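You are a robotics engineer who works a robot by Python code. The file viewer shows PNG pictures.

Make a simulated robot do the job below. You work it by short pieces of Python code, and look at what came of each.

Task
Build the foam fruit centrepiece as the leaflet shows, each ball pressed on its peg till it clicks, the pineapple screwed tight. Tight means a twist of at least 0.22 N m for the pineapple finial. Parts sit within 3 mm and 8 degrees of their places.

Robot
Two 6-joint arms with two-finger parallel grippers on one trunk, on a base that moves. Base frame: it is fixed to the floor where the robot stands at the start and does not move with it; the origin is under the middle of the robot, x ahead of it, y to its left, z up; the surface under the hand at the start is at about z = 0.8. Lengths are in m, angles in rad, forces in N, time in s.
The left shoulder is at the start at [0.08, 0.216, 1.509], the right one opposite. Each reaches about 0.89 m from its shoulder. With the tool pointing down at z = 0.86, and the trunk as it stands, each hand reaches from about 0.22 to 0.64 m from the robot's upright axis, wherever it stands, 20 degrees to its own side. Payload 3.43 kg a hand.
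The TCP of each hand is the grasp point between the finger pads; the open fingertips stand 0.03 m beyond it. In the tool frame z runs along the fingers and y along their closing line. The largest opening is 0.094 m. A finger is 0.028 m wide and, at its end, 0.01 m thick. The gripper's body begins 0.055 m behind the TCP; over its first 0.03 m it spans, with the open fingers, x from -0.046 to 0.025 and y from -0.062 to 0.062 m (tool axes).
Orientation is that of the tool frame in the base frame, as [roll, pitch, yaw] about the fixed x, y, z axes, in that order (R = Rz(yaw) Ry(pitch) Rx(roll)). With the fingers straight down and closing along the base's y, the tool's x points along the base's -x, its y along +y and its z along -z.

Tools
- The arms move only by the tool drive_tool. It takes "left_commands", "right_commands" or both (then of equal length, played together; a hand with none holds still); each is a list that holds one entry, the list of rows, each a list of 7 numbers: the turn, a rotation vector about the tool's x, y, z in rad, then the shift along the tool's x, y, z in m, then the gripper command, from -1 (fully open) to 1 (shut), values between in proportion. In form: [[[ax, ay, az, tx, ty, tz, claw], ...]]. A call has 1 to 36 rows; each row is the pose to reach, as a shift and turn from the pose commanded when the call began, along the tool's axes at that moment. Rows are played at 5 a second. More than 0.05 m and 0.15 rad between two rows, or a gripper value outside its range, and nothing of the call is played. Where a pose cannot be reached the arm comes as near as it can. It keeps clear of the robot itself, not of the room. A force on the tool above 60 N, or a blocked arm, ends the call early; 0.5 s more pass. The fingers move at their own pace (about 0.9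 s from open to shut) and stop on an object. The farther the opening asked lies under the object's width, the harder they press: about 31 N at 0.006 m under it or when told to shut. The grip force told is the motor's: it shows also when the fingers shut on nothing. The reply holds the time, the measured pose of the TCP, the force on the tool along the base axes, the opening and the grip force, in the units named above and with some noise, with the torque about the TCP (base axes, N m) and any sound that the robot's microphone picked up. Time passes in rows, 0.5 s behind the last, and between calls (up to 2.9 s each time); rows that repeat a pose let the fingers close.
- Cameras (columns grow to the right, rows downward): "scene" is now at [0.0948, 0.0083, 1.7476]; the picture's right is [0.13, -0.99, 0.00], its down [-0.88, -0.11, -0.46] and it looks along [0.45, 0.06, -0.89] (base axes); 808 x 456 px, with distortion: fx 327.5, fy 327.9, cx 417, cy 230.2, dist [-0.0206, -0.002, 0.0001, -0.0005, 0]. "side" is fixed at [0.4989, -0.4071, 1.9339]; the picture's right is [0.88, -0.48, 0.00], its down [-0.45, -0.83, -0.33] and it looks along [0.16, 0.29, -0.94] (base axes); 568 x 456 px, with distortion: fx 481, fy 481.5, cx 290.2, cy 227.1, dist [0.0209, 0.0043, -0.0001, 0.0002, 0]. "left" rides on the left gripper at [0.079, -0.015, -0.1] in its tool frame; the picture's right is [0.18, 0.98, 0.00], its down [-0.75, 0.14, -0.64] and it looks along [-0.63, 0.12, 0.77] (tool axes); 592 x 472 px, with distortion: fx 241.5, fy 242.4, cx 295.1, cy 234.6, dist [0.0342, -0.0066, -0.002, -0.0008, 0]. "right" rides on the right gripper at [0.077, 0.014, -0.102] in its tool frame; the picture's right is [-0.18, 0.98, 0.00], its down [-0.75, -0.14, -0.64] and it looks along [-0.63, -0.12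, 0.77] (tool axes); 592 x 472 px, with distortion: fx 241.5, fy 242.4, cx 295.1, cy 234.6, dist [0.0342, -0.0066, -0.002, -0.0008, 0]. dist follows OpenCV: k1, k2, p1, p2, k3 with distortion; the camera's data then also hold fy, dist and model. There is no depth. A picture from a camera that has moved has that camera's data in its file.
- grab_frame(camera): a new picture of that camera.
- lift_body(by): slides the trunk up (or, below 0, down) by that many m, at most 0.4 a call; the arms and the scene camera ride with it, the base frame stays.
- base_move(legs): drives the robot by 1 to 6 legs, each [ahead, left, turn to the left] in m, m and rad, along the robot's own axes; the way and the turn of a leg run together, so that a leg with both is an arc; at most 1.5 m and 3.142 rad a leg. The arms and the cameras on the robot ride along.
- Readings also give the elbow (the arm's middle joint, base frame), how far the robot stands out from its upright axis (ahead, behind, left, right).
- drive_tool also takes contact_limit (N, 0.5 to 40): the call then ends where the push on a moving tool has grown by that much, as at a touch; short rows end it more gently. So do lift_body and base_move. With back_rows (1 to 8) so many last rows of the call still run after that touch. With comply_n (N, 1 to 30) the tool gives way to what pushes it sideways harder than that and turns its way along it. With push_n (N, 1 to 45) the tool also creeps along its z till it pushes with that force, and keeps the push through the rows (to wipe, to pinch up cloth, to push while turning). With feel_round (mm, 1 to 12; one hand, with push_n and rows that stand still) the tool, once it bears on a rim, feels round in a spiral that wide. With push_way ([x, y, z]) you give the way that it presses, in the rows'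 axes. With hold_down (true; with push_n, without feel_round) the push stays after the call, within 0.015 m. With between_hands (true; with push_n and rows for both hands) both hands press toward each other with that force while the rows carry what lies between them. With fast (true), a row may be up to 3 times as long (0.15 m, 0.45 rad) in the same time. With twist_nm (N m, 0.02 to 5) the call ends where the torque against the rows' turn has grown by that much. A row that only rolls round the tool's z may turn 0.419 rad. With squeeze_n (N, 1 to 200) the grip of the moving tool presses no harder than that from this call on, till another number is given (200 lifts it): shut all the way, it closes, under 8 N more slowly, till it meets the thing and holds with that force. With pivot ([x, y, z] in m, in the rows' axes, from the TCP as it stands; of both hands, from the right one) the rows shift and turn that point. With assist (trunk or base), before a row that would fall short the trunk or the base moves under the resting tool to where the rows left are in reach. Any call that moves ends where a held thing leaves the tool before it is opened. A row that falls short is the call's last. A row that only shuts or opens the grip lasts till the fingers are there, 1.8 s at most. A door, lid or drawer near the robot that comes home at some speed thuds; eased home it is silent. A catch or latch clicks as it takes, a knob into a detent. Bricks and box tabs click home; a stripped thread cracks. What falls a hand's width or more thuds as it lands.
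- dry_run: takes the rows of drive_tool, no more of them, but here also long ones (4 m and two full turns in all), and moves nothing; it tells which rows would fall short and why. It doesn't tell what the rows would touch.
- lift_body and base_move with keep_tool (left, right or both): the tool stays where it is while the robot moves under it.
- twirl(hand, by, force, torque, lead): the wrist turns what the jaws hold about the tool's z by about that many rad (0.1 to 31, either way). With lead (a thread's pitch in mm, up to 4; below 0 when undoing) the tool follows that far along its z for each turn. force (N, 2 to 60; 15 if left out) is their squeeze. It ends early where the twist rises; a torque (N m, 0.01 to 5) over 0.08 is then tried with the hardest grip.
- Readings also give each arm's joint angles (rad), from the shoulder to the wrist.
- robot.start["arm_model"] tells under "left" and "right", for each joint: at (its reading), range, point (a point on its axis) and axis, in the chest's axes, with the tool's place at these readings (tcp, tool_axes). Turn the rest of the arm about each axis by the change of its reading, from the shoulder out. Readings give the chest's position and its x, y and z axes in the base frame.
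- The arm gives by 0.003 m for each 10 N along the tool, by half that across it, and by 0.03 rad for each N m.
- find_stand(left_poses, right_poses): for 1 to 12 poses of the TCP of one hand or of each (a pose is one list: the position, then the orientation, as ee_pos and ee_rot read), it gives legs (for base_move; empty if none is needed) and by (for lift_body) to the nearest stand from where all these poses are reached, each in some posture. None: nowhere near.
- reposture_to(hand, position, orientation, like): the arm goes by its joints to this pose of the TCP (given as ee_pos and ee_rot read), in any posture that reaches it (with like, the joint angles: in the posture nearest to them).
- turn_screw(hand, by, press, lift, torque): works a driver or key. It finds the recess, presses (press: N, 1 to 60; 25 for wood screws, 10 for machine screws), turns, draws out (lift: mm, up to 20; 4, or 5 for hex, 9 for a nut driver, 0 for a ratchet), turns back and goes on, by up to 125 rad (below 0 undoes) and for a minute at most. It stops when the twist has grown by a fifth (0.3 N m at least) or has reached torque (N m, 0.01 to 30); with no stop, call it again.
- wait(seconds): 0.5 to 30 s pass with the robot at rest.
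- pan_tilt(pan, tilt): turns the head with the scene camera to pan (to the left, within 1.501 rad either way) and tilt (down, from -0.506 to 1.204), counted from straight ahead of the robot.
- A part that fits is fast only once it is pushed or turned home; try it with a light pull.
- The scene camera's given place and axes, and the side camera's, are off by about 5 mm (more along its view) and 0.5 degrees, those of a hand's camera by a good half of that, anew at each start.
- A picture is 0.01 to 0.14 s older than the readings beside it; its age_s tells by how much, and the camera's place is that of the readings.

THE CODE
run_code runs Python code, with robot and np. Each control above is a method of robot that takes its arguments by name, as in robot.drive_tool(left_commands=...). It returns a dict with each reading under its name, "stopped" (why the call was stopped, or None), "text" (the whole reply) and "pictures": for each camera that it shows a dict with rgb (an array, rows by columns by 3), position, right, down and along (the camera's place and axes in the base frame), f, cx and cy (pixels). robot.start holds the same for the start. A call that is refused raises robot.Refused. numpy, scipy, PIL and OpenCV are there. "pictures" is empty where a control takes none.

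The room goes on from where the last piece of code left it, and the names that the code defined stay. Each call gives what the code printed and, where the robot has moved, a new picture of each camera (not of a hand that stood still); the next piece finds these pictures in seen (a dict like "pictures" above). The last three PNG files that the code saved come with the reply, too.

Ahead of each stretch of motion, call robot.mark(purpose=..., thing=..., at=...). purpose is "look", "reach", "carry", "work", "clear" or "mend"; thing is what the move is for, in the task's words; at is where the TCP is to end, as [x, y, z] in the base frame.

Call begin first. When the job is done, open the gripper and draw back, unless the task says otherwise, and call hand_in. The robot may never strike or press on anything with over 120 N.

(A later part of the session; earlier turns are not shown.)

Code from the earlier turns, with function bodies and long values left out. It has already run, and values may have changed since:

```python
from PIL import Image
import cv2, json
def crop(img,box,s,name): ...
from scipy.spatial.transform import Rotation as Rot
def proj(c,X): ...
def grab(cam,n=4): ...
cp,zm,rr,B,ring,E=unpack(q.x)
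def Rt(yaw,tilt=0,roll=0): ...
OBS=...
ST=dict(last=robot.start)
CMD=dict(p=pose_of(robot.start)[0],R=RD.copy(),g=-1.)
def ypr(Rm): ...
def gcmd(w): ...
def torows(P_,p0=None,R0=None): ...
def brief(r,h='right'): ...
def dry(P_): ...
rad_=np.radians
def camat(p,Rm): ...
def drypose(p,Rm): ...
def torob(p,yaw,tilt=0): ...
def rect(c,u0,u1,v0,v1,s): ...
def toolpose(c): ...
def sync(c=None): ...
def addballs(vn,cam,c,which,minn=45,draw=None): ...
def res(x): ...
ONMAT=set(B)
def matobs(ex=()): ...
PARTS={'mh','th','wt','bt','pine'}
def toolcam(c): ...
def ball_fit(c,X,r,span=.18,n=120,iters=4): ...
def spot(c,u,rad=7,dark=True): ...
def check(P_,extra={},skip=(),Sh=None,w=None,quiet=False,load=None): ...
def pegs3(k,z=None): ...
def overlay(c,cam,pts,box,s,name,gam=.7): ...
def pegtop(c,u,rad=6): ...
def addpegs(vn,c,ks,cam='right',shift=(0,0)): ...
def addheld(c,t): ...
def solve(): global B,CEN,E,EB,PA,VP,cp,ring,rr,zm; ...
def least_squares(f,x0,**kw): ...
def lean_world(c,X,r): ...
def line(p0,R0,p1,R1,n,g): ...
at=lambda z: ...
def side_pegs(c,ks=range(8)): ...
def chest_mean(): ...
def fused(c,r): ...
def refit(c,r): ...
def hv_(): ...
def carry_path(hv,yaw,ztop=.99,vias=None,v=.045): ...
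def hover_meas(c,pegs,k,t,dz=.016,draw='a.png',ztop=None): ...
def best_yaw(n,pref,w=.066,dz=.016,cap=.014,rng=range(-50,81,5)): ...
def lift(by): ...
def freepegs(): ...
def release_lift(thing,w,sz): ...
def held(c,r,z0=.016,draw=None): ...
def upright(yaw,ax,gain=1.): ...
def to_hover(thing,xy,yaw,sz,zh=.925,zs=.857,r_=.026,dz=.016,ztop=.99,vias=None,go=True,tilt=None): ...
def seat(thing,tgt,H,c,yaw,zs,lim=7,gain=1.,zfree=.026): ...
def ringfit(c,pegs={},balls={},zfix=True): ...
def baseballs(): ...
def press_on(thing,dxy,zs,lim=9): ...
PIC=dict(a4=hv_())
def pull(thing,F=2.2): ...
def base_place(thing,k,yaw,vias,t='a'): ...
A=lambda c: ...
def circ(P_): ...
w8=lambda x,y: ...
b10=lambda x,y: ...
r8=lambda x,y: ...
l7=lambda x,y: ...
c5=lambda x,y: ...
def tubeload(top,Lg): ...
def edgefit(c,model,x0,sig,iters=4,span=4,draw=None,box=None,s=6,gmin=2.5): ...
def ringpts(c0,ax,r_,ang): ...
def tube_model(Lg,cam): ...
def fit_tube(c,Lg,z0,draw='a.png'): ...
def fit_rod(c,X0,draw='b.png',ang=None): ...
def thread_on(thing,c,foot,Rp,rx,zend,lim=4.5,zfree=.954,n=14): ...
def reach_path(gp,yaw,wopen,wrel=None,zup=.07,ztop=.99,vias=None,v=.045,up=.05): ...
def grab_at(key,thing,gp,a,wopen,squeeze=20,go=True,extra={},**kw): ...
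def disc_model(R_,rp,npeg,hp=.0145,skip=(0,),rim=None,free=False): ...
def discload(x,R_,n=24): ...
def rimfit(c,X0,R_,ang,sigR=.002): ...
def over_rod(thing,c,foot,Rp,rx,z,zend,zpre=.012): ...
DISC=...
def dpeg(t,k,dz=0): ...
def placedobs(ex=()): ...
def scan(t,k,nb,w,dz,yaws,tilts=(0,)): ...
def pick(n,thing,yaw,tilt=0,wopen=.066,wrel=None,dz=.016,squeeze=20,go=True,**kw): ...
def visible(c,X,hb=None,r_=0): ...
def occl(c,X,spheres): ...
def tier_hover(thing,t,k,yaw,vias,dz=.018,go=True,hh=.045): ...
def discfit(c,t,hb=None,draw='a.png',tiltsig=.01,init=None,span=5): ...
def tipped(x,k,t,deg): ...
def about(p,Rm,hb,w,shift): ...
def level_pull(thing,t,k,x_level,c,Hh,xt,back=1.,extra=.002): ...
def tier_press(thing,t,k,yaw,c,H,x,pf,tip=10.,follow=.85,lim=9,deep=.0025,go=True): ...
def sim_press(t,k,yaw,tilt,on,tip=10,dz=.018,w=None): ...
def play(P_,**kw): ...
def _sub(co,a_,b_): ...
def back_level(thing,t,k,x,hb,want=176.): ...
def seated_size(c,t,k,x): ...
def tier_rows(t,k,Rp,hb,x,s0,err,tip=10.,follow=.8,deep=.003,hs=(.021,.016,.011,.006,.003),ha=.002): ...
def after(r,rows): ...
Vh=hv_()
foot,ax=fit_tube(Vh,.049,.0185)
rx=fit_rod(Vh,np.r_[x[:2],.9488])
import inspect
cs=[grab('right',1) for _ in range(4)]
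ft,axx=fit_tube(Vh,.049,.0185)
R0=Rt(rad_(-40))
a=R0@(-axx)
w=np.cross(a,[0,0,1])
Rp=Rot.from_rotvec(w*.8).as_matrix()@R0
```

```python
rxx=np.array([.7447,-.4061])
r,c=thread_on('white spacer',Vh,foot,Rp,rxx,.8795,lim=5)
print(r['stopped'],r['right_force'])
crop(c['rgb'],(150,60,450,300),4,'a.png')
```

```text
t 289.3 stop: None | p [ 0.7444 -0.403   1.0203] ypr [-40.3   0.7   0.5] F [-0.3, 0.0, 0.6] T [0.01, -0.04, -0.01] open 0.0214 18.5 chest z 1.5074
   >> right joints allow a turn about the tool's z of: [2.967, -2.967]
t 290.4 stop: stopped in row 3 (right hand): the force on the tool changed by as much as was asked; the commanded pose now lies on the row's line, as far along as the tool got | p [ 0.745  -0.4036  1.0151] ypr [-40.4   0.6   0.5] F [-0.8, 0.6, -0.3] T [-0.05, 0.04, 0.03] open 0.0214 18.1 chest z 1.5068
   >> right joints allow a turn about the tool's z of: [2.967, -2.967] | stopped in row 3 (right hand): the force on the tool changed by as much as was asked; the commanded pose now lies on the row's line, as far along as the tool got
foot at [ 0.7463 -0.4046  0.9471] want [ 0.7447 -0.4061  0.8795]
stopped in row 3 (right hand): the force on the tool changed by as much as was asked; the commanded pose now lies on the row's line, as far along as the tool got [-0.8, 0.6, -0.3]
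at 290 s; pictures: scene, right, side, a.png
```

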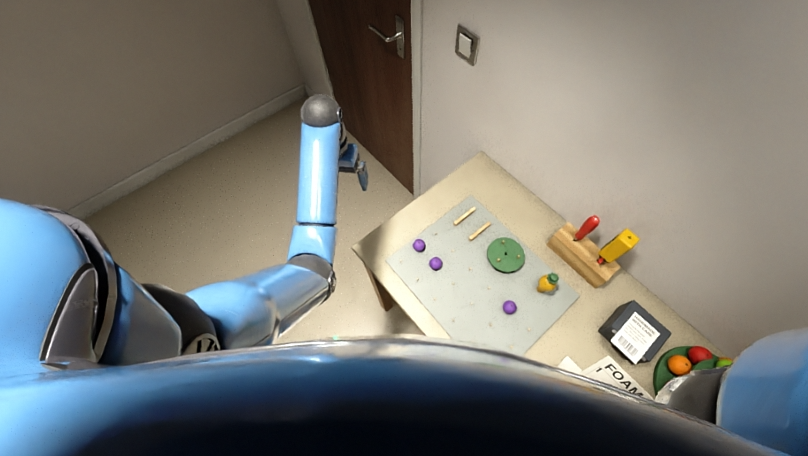

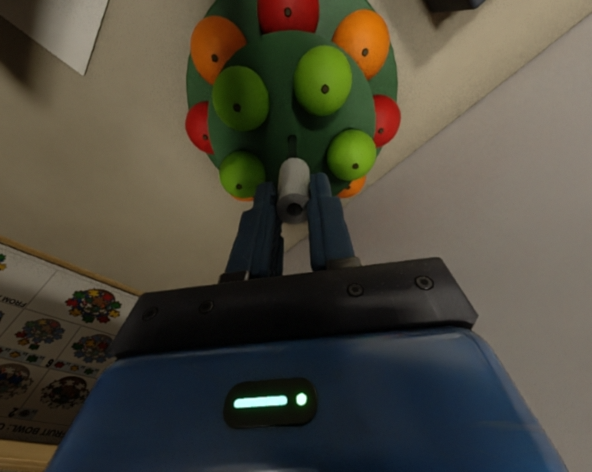

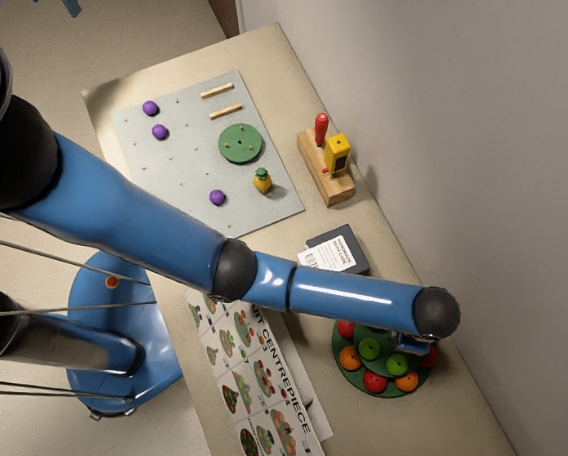

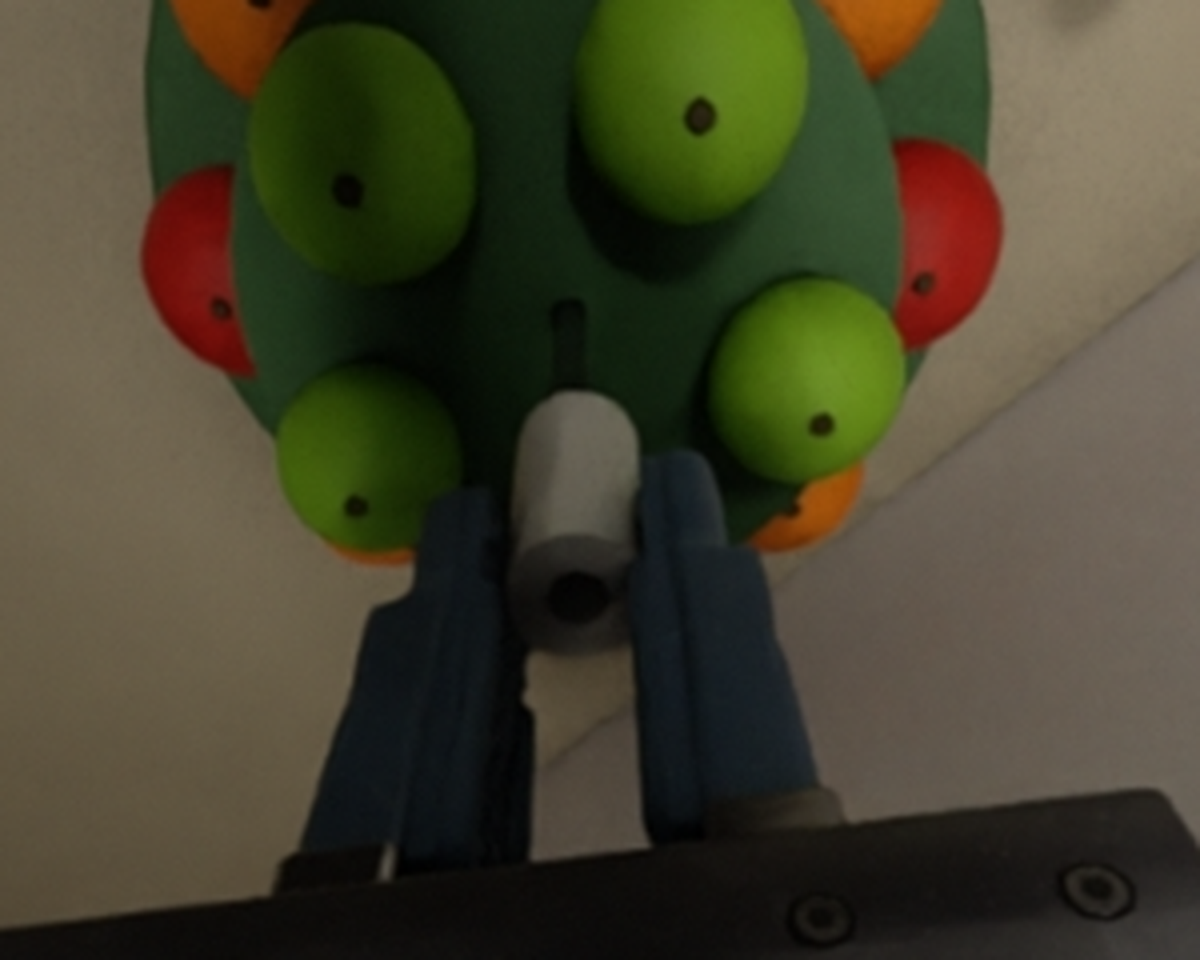

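```python
print(r['text'])
c=hv_(); pp,RR=toolpose(c); print(pp,np.degrees(ypr(RR)))
ft2,ax2=fit_tube(c,.049,.0185,draw='b.png')
print('foot world',pp+RR@ft2,'axis',RR@ax2)
x,pf=discfit(c,'l',None,tiltsig=.015)
ca=A(c)
pts=np.array([np.r_[rxx,z] for z in np.arange(.881,.95,.008)])
im=cv2.resize((255*(c['rgb']/255.)**.5).astype(np.uint8),None,fx=10,fy=10,interpolation=cv2.INTER_CUBIC)
for u in proj(ca,pts): cv2.drawMarker(im,tuple(np.round((u+.5)*10-.5).astype(int)),(255,0,255),cv2.MARKER_CROSS,9,1)
u=proj(ca,pp+RR@ft2)[0]; cv2.drawMarker(im,tuple(np.round((u+.5)*10-.5).astype(int)),(0,255,255),cv2.MARKER_CROSS,9,1)
Image.fromarray(im[1200:2300,2500:3400]).save('c.png')
```

```text
clock: 290.4
left_ee_pos: [0.4415, 0.6005, 1.0779]
left_ee_rot: [-3.14, -0.002, -2.494]
left_force: [0.7, -0.1, -0.8]
left_torque: [-0.03, 0.01, 0.02]
left_opening: 0.0939
left_grip_force: 0.0
left_joint angles: [0.091, 0.374, 0.0, 1.632, 0.0, -2.005, -0.091]
left_elbow: [0.215, 0.3951, 1.1814]
right_ee_pos: [0.745, -0.4036, 1.0151]
right_ee_rot: [3.133, 0.011, 2.436]
right_force: [-0.8, 0.6, -0.3]
right_torque: [-0.05, 0.04, 0.03]
right_opening: 0.0214
right_grip_force: 18.1
right_joint angles: [1.37, 0.482, 0.0, 1.258, 0.009, -1.73, -0.017]
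right_elbow: [0.5046, -0.1912, 1.2022]
right joints allow a turn about the tool's z of: [2.967, -2.967]
trunk travel left (down, up): [-0.839, 0.001]
robot x, y, heading: [0.1604, 0.0655, 0.645]
stands out: [0.595, 0.368, 0.381, 0.776]
chest position: [0.1586, 0.0638, 1.5068]
chest axes: [[0.7977, 0.603, -0.0004], [-0.603, 0.7977, 0.0007], [0.0007, -0.0003, 1.0]]
head pan, tilt: [0.129, 1.098]
stopped in row 3 (right hand): the force on the tool changed by as much as was asked; the commanded pose now lies on the row's line, as far along as the tool got
[ 0.745  -0.4037  1.0146] [-40.4027   0.5888   0.5135]
  edges 96 of 96 inl 92 mad 0.12
  tube top [-1.6 -0.5 18.4] lean deg [0.78 0.06] r 0.0112 foot [-0.9 -0.4 67.4]
foot world [ 0.7464 -0.4046  0.9472] axis [ 0.0039  0.0099 -0.9999]
  edges 162 of 166 inl 130 mad 0.23
  disc [ 0.7447 -0.4056  0.8811] tilt [-0.3 -0.3] turn 175.4
at 290 s; pictures: b.png, a.png, c.png
```

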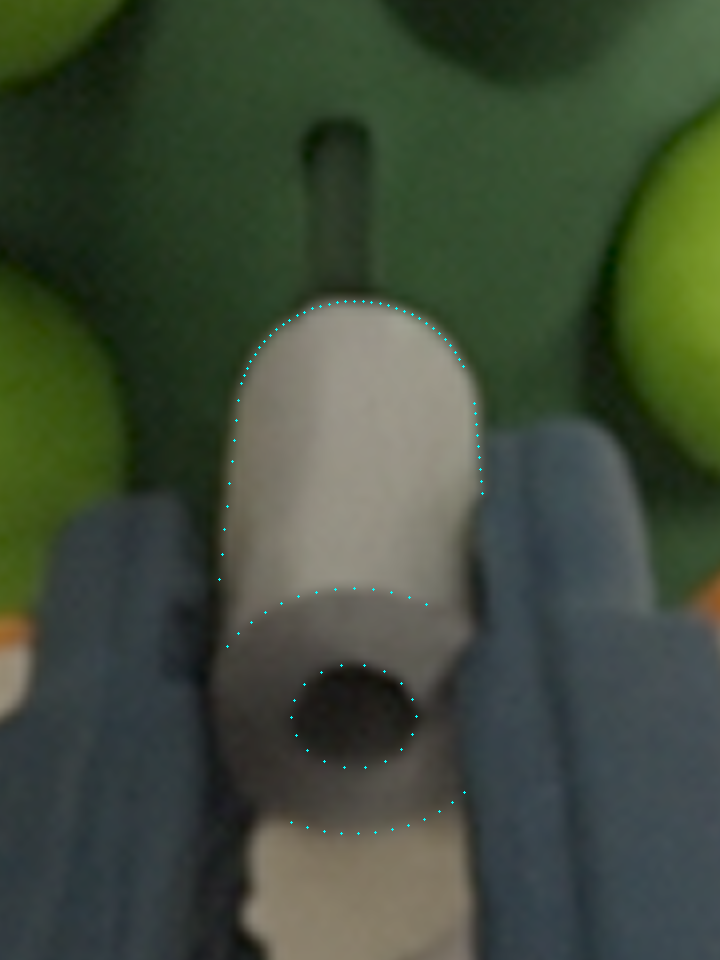

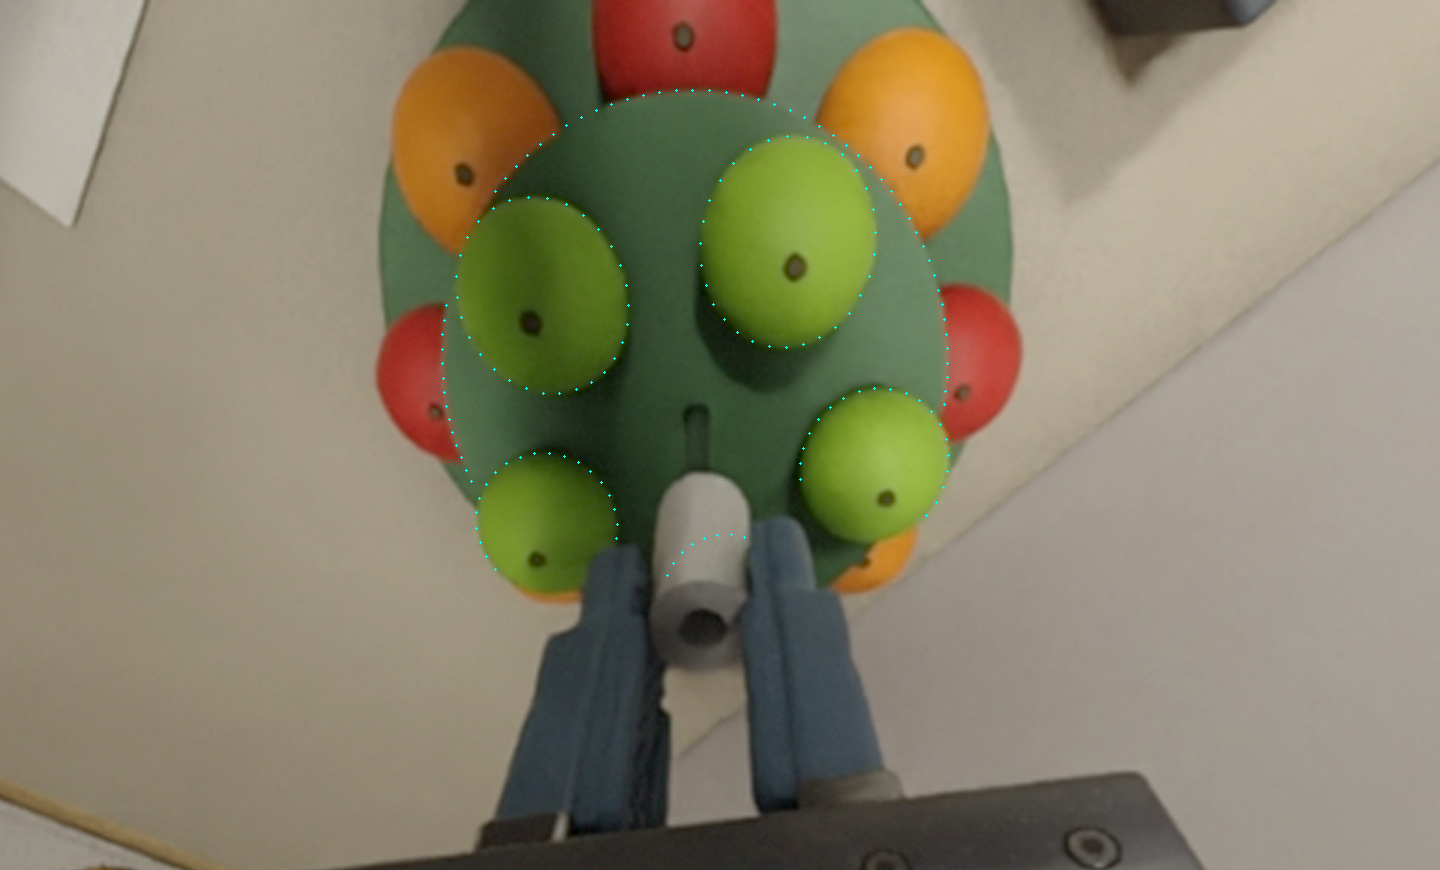

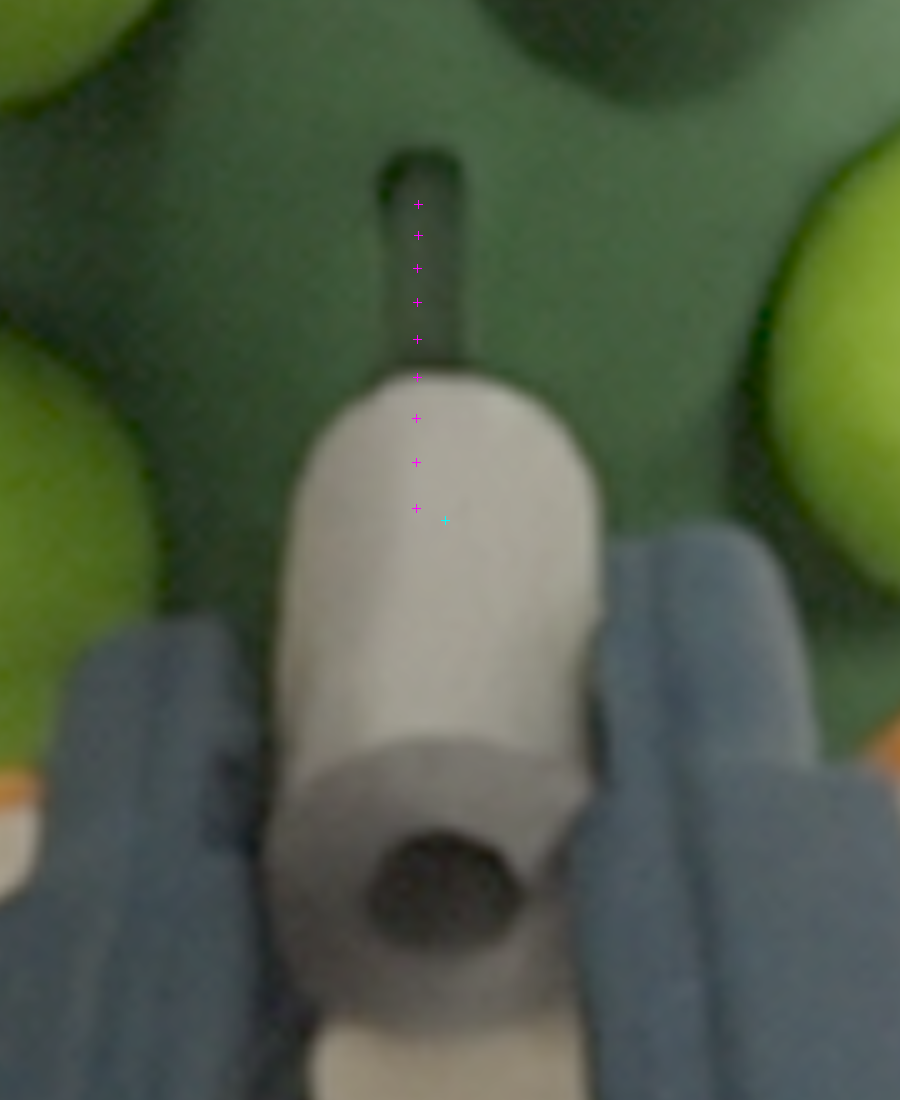

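```python
foot=ft2
want=np.array([.7449,-.4057]); fw=pp+RR@foot
a=-(RR@ax2); w=np.cross(a,[0,0,1])*.7
p1,R1=about(CMD['p'],CMD['R'],foot,w,np.r_[want-fw[:2],.0012])
p2=p1+[0,0,.8795-(fw[2]+.0012)]
robot.mark(purpose='carry',thing='white spacer',at=p2.tolist())
rows=[(p1,R1,1.),(p1-[0,0,.001],R1,1.)]+line(p1-[0,0,.001],R1,p2,R1,14,1.)
r=play(rows,contact_limit=6)
c=hv_(); pp,RR=toolpose(c); print('foot',pp+RR@foot)
CMD['R']=R1; CMD['p']=np.r_[p2[:2],pp[2] if r['stopped'] else p2[2]]
crop(c['rgb'],(150,60,450,300),4,'a.png')
```

```text
t 293.8 stop: stopped in row 14 (right hand): the force on the tool changed by as much as was asked; the commanded pose now lies on the row's line, as far along as the tool got | p [ 0.7445 -0.4052  0.9643] ypr [-40.3   0.7   0. ] F [1.8, -1.5, -0.3] T [-0.03, -0.03, 0.03] open 0.0214 18.4 chest z 1.5068
   >> right joints allow a turn about the tool's z of: [2.967, -2.967] | stopped in row 14 (right hand): the force on the tool changed by as much as was asked; the commanded pose now lies on the row's line, as far along as the tool got
foot [ 0.7451 -0.4056  0.8978]
at 294 s; pictures: scene, right, side, a.png
```

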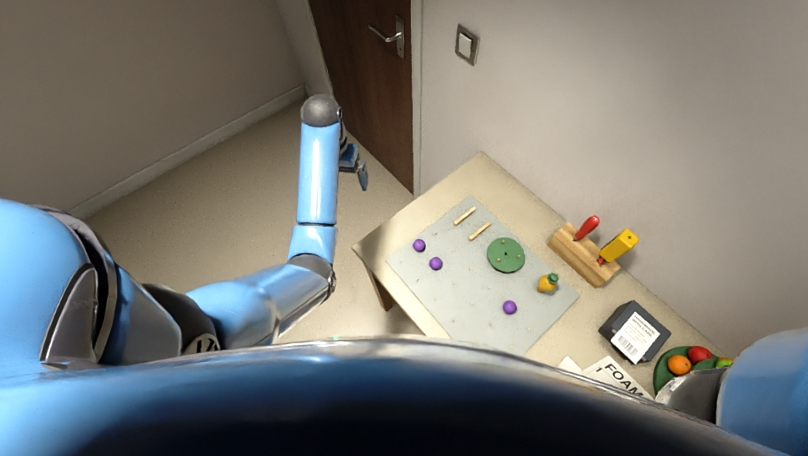

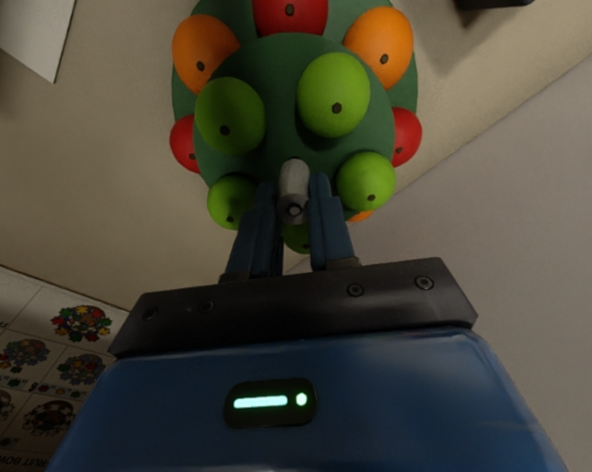

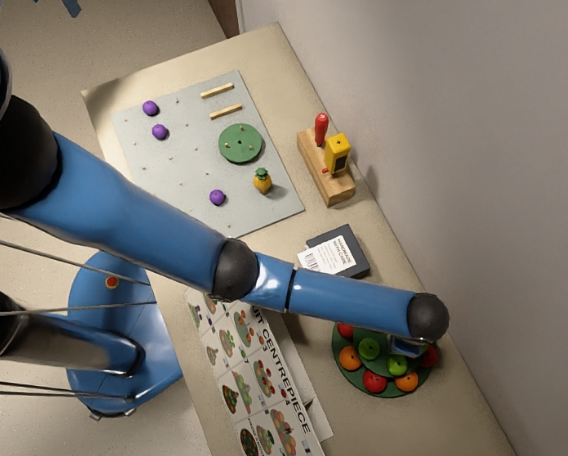

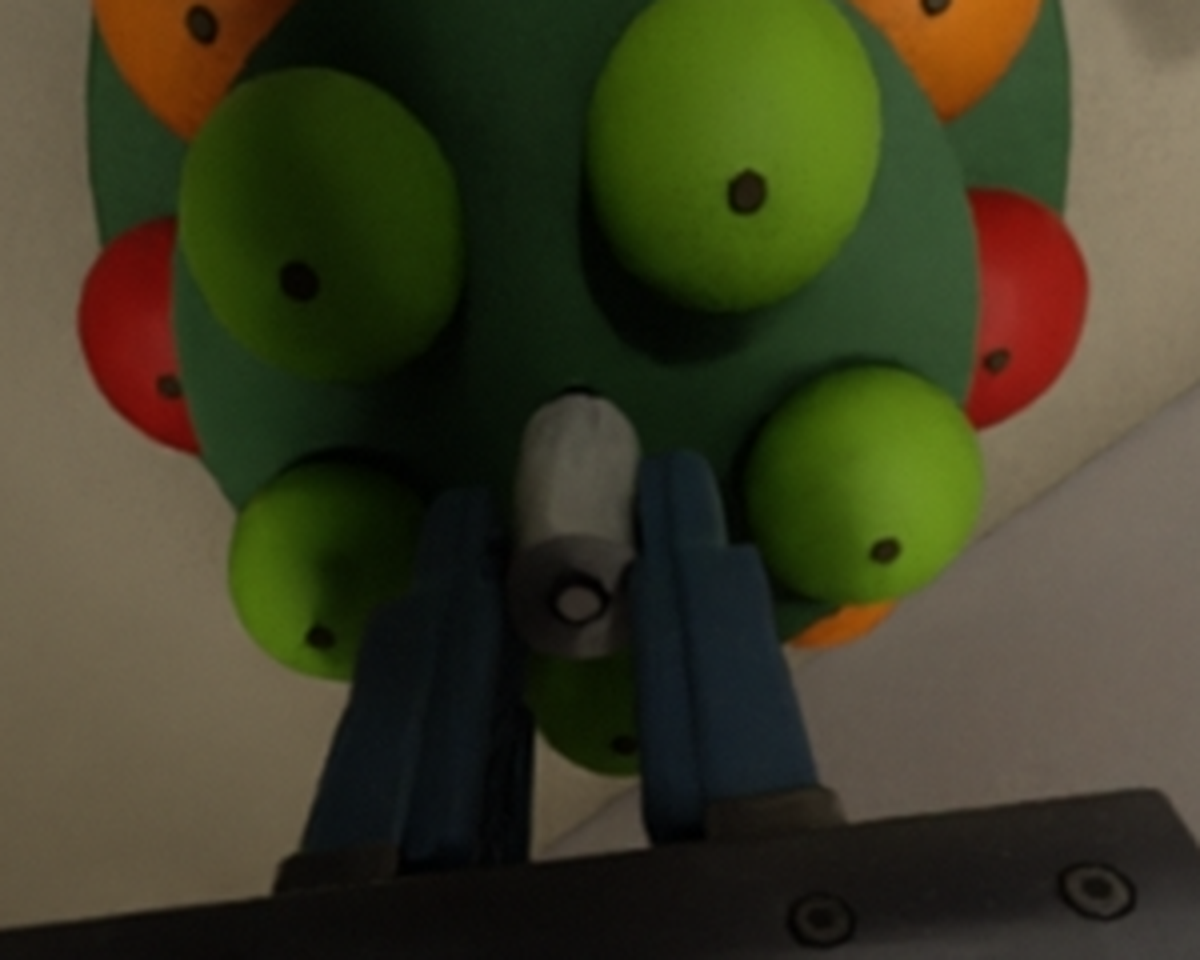

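```python
p1=CMD['p']+[.0006,-.0005,0]; p2=p1+[0,0,.8797-(pp+RR@foot)[2]]
robot.mark(purpose='carry',thing='white spacer',at=p2.tolist())
r=play([(p1,R1,1.)]+line(p1,R1,p2,R1,6,1.),contact_limit=7)
c=hv_(); pp,RR=toolpose(c); print('foot',pp+RR@foot)
CMD['R']=R1; CMD['p']=np.r_[p2[:2],pp[2] if r['stopped'] else p2[2]]
ft3,_=fit_tube(c,.049,.0185,draw='b.png')
crop(c['rgb'],(150,60,450,300),4,'a.png')
```

```text
t 295.7 stop: None | p [ 0.7431 -0.4042  0.9501] ypr [-40.3   0.7   0.1] F [2.6, -0.6, 2.1] T [0.03, -0.03, -0.01] open 0.0214 18.2 chest z 1.5064
   >> right joints allow a turn about the tool's z of: [2.967, -2.967]
foot [ 0.7442 -0.4061  0.8826]
  edges 96 of 96 inl 75 mad 0.19
  tube top [-1.3 -0.4 18.2] lean deg [0.14 0.25] r 0.0108 foot [-1.2 -0.2 67.2]
at 296 s; pictures: scene, right, side, b.png, a.png
```

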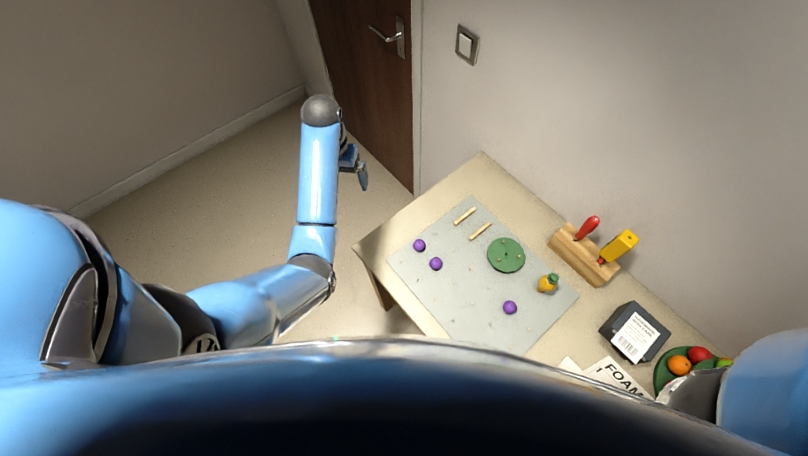

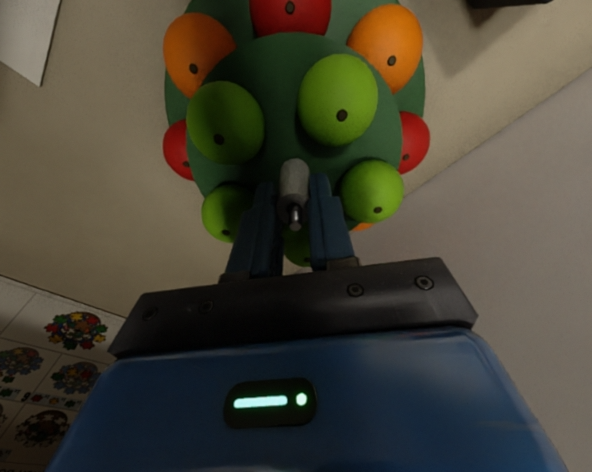

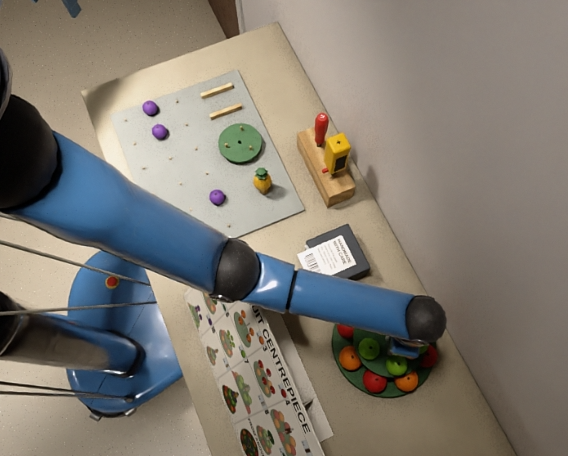

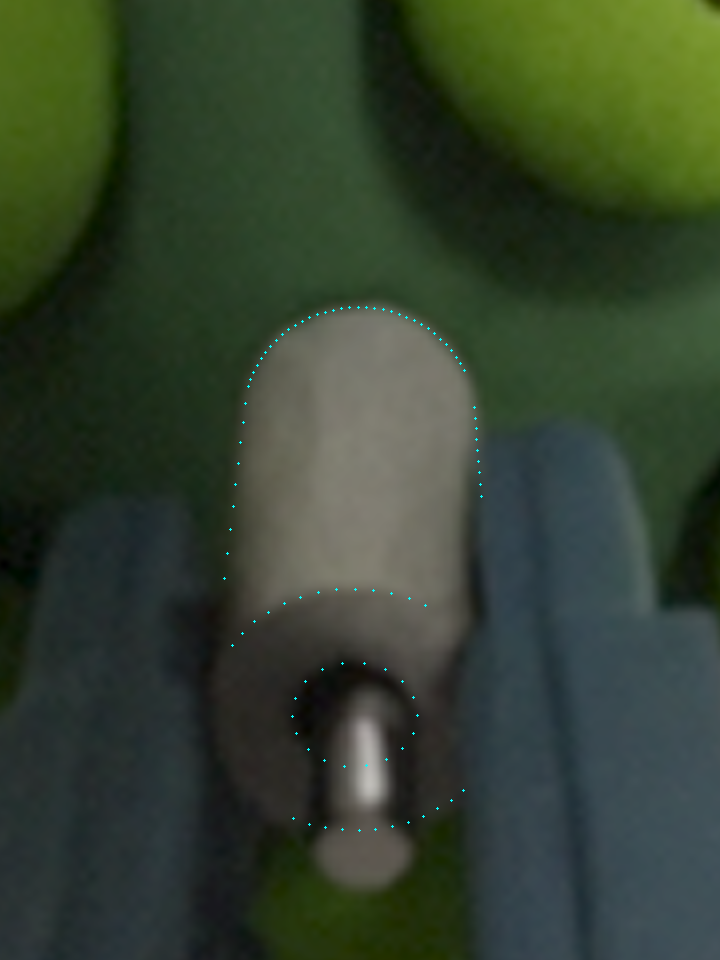

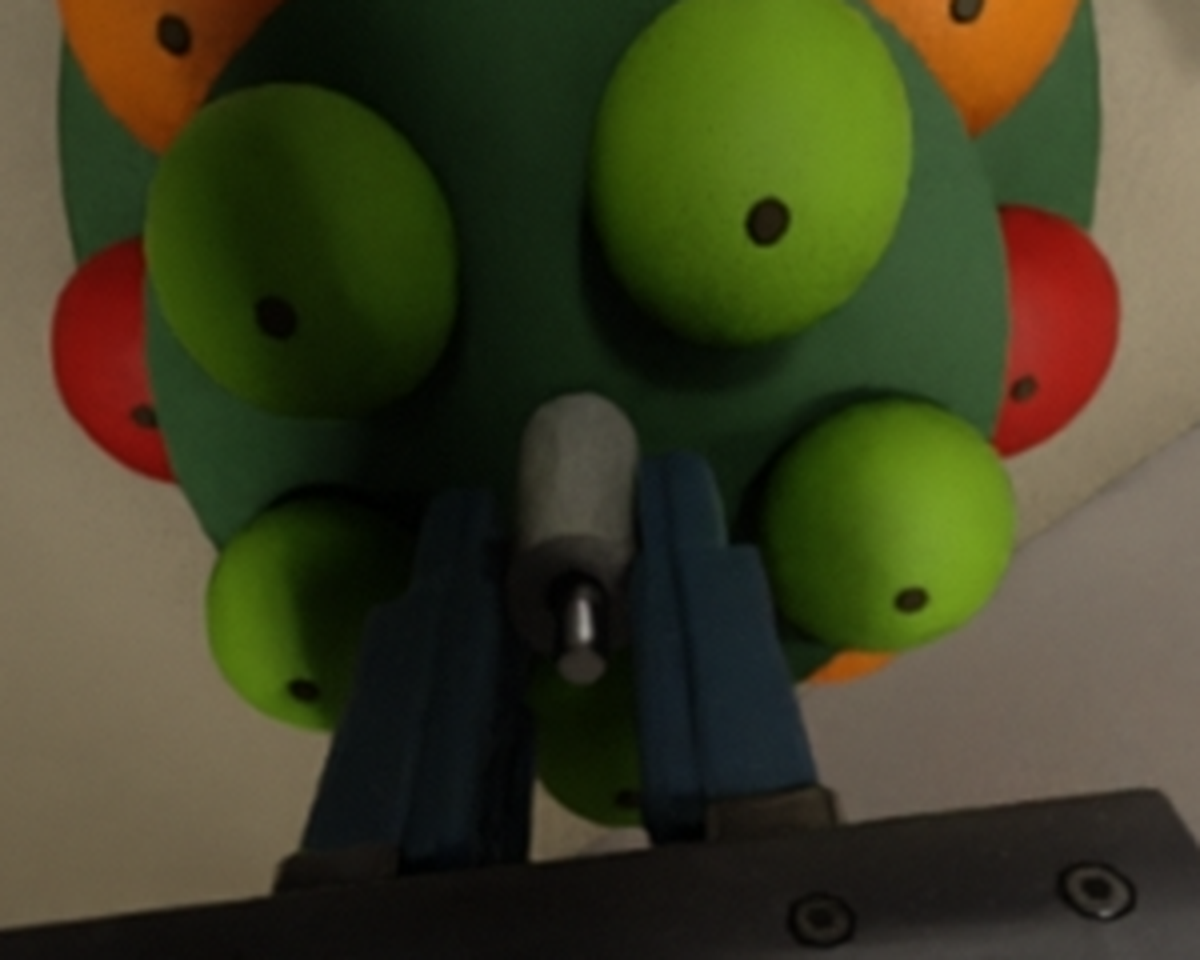

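```python
print(OBS.keys(),PARTS,ONMAT); print(E); print(DISC)
sc=grab('scene',3); sd=grab('side',3)
crop(sc['rgb'],(470,220,590,310),9,'a.png'); crop(sd['rgb'],(195,110,305,215),9,'b.png')
```

```text
dict_keys(['leaf', 'wall', 'rod', 'printer', 'rack', 'tube']) {'pine', 'MID', 'th'} {'p3', 'p2', 'p1'}
{'mh': array([0.7   , 0.3476, 0.828 ]), 'th': array([0.6869, 0.2032, 0.828 ]), 'wt': array([0.5099, 0.2593, 0.8537]), 'bt': array([0.4448, 0.342 , 0.863 ])}
{'l': {'R': 0.0783, 'rp': 0.0541, 'n': 5, 'z': 0.881, 'th': np.float64(3.062411253768354), 'on': {2: 1, 4: 1, 1: 1, 3: 1, 0: 1}, 'c': array([ 0.7438, -0.406 ])}, 'p': {'R': 0.056, 'rp': 0.0362, 'n': 3, 'z': 0.935, 'th': np.float64(3.07177948351002), 'on': {}, 'c': array([ 0.744 , -0.4052])}}
at 296 s; pictures: a.png, b.png
```

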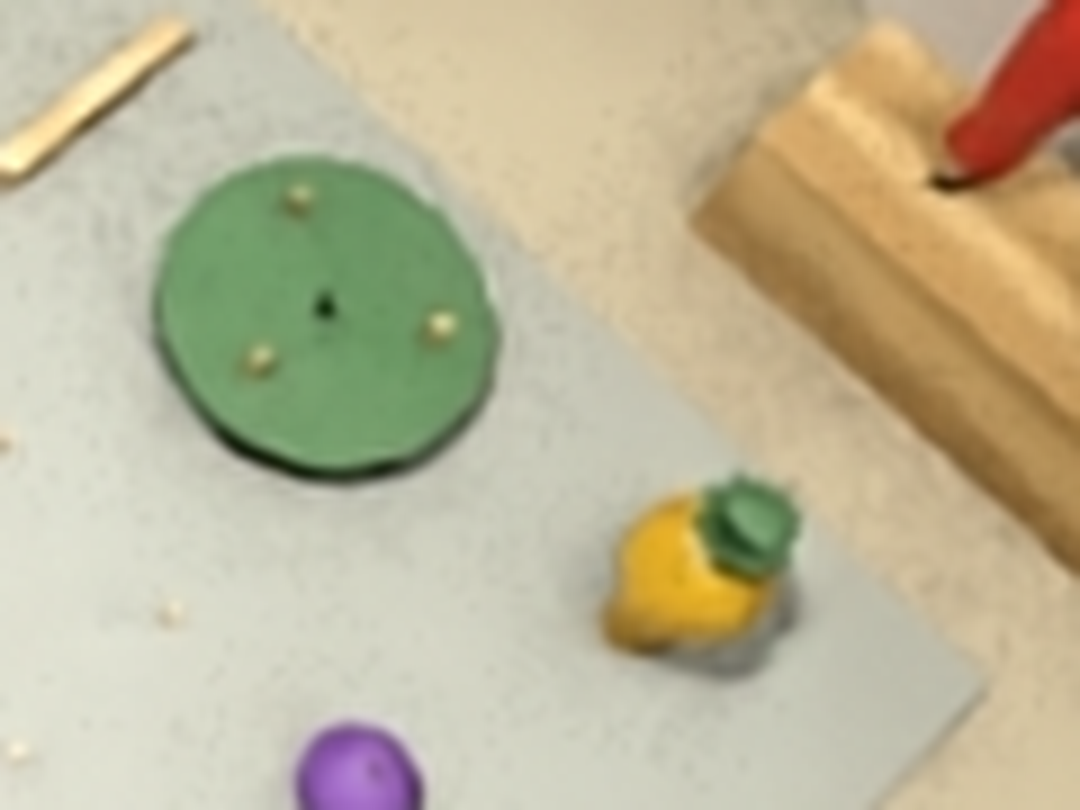

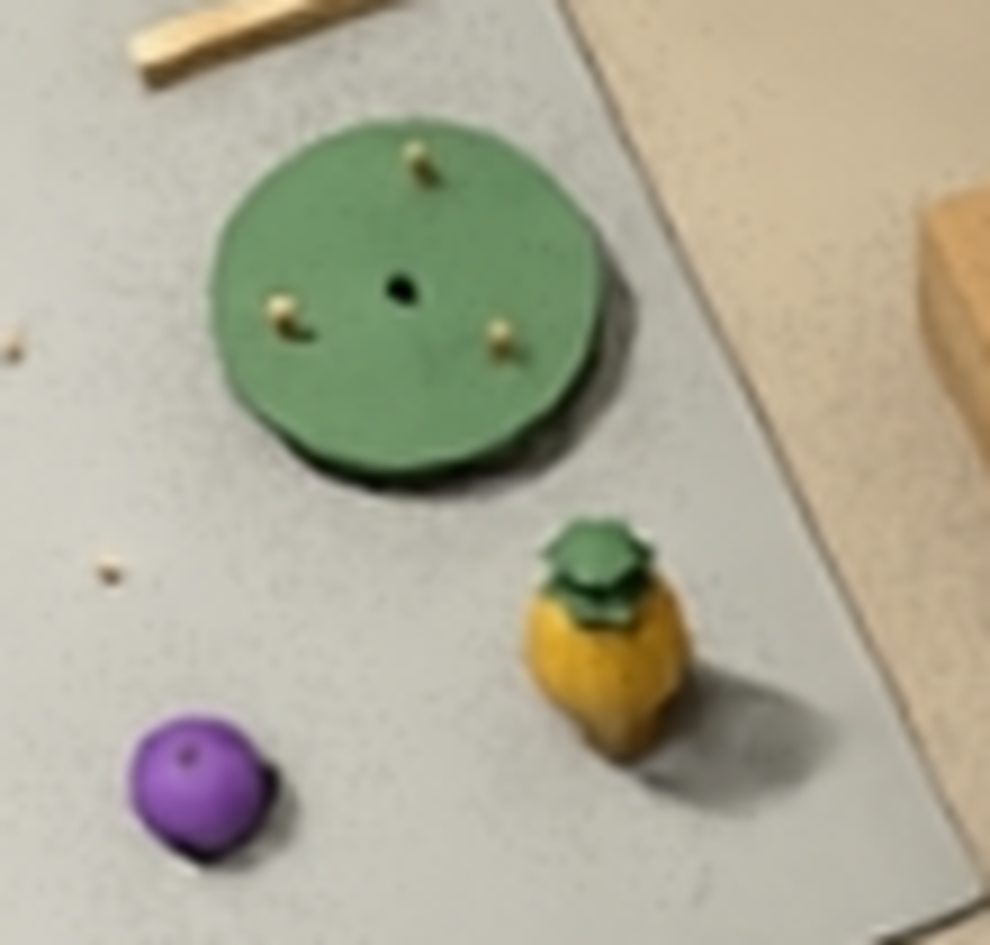

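```python
a0=rad_(54.6); gp=np.r_[E['th'][:2]+.0362*np.array([np.cos(a0),np.sin(a0)]),.861]
ST['lastpeg']=None
kw=dict(wrel=.032,vias=[np.array([.715,-.27,1.015]),np.array([.70,-.05,1.0]),np.array([.70,.14,.975])],up=.05,zup=.055)
OBS_t=OBS['tube']; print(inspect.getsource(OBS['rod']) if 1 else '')
Pf=grab_at('th','small disc',gp,(rad_(-35.4),0),.03,squeeze=200,go=False,**kw)
for p_,R_,g_ in Pf[::2]: print(p_,np.degrees(ypr(R_)).round(1),round(g_,2))
```

```text
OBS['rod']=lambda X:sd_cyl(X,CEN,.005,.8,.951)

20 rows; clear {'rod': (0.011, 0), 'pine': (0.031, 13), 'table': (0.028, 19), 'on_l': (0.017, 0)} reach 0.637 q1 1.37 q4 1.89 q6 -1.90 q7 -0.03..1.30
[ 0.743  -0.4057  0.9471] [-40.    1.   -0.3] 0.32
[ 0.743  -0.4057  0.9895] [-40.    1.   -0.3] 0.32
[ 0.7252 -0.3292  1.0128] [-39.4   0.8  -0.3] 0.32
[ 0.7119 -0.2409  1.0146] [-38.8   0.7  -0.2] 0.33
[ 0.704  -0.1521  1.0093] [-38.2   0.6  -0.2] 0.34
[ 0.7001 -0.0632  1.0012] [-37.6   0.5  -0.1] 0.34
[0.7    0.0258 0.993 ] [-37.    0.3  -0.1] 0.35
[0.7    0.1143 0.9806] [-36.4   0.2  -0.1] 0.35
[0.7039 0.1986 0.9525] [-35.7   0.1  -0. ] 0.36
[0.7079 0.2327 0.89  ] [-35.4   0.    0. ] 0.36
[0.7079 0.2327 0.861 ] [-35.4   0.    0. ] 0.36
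at 296 s; pictures: none, as the robot has not moved
```

```python
Vd=grab_at('th','small disc',gp,(rad_(-35.4),0),.03,squeeze=200,go=True,**kw)
PIC['th_grab']=Vd
crop(Vd['rgb'],(100,0,592,330),3,'a.png')
```

```text
20 rows; clear {'rod': (0.011, 0), 'pine': (0.031, 13), 'table': (0.028, 19), 'on_l': (0.017, 0)} reach 0.637 q1 1.37 q4 1.89 q6 -1.90 q7 -0.03..1.30
t 301.4 stop: None | p [0.7126 0.2324 0.8651] ypr [-35.3  -0.1   0.3] F [-0.3, -1.2, 0.6] T [-0.01, 0.07, -0.02] open 0.0048 31.2 chest z 1.5064
   >> right joints allow a turn about the tool's z of: [1.571, -4.189]
pose err [ 4.8 -0.5  3.9]
at 301 s; pictures: scene, right, side, a.png
```

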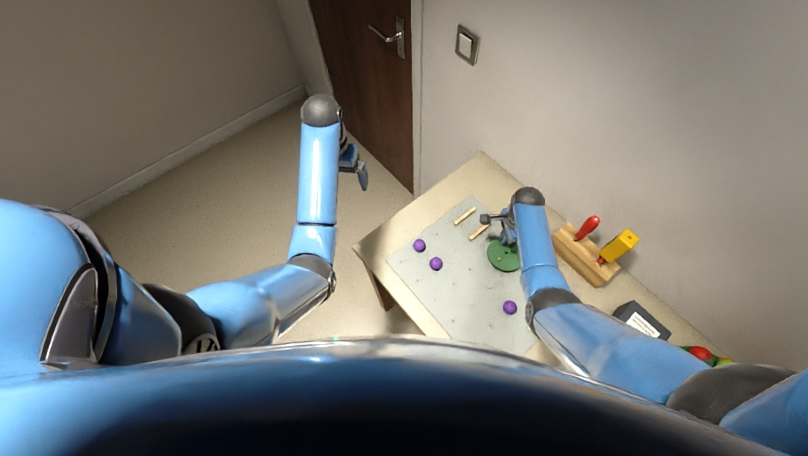

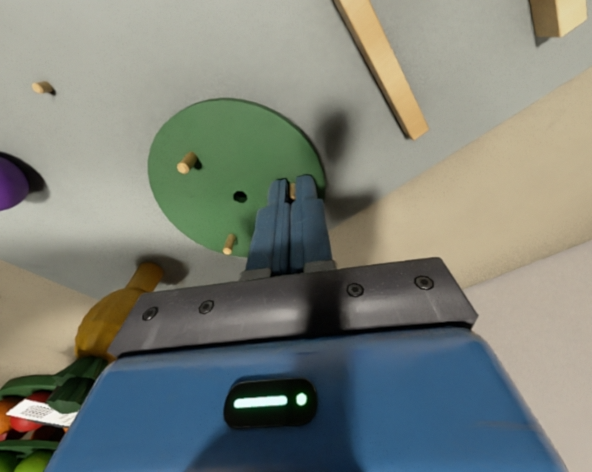

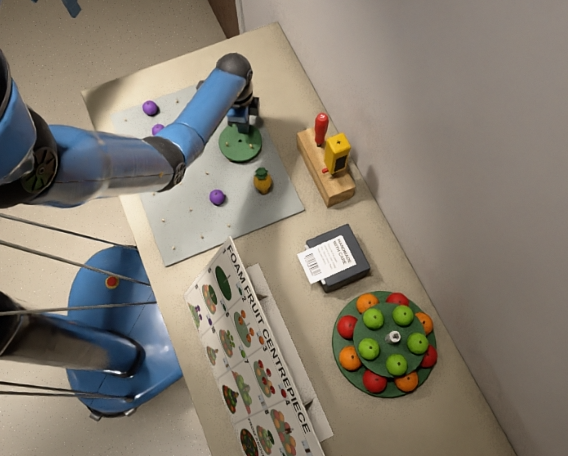

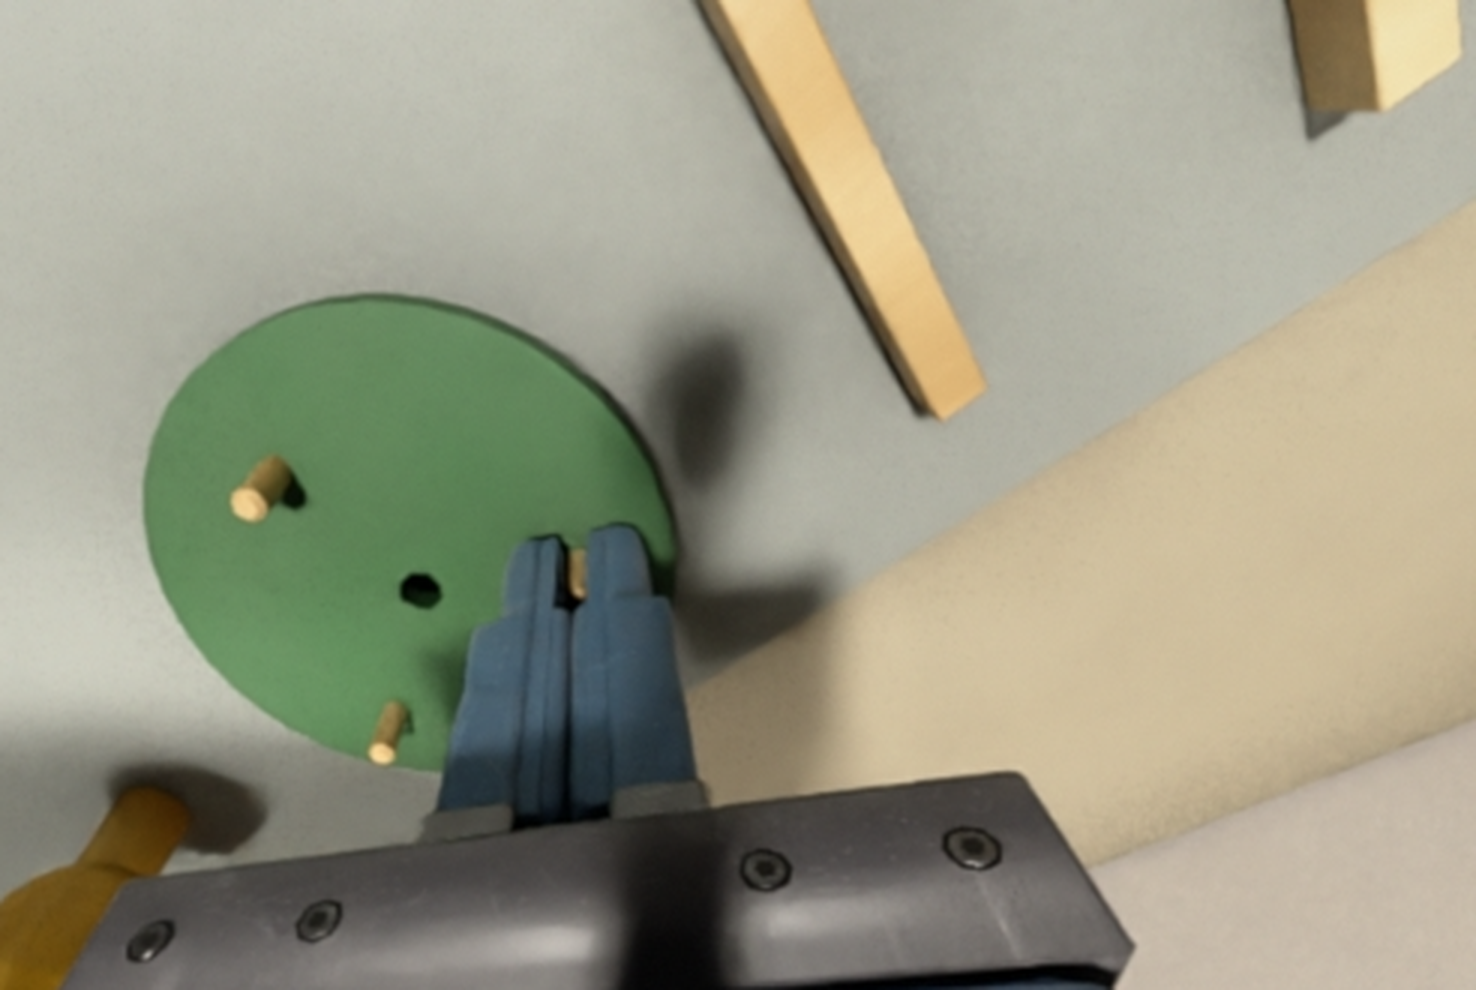

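```python
R0=Rt(rad_(-40)); Mfix=R0@toolpose(Vh)[1].T; print('Mfix',np.degrees(Rot.from_matrix(Mfix).as_rotvec()))
pp,RR=toolpose(Vd); t=toolcam(Vd)
c0=RR.T@(E['th']-pp); print('centre guess',c0)
x=edgefit(t,disc_model(.056,.0362,3,hp=.016,free=True,rim=np.arange(-100,178,3)),[c0[0],c0[1],c0[2],0,0,rad_(90),.056,.0362,.016],[.004,.004,.003,.03,.03,.08,.0005,.0005,.0005],span=7,iters=5,draw='a.png',box=(130,80,350,280),s=5)
print(x[:3]*1000,np.degrees(x[3:6]),x[6:]*1000); print('world',pp+RR@x[:3],'normal',RR@Rot.from_rotvec([x[3],x[4],0]).as_matrix()[:,2])
xd0=x
```

```text
Mfix [ 0.4295 -0.1171 -0.2225]
centre guess [ 0.0042 -0.0388  0.0367]
  edges 135 of 135 inl 82 mad 0.35
[  3.91   -34.5119  35.8033] [ 2.4876  0.2738 87.9657] [56.0099 36.5901 16.8626]
world [0.6896 0.2065 0.8289] normal [-0.0261 -0.0267 -0.9993]
at 301 s; pictures: a.png
```

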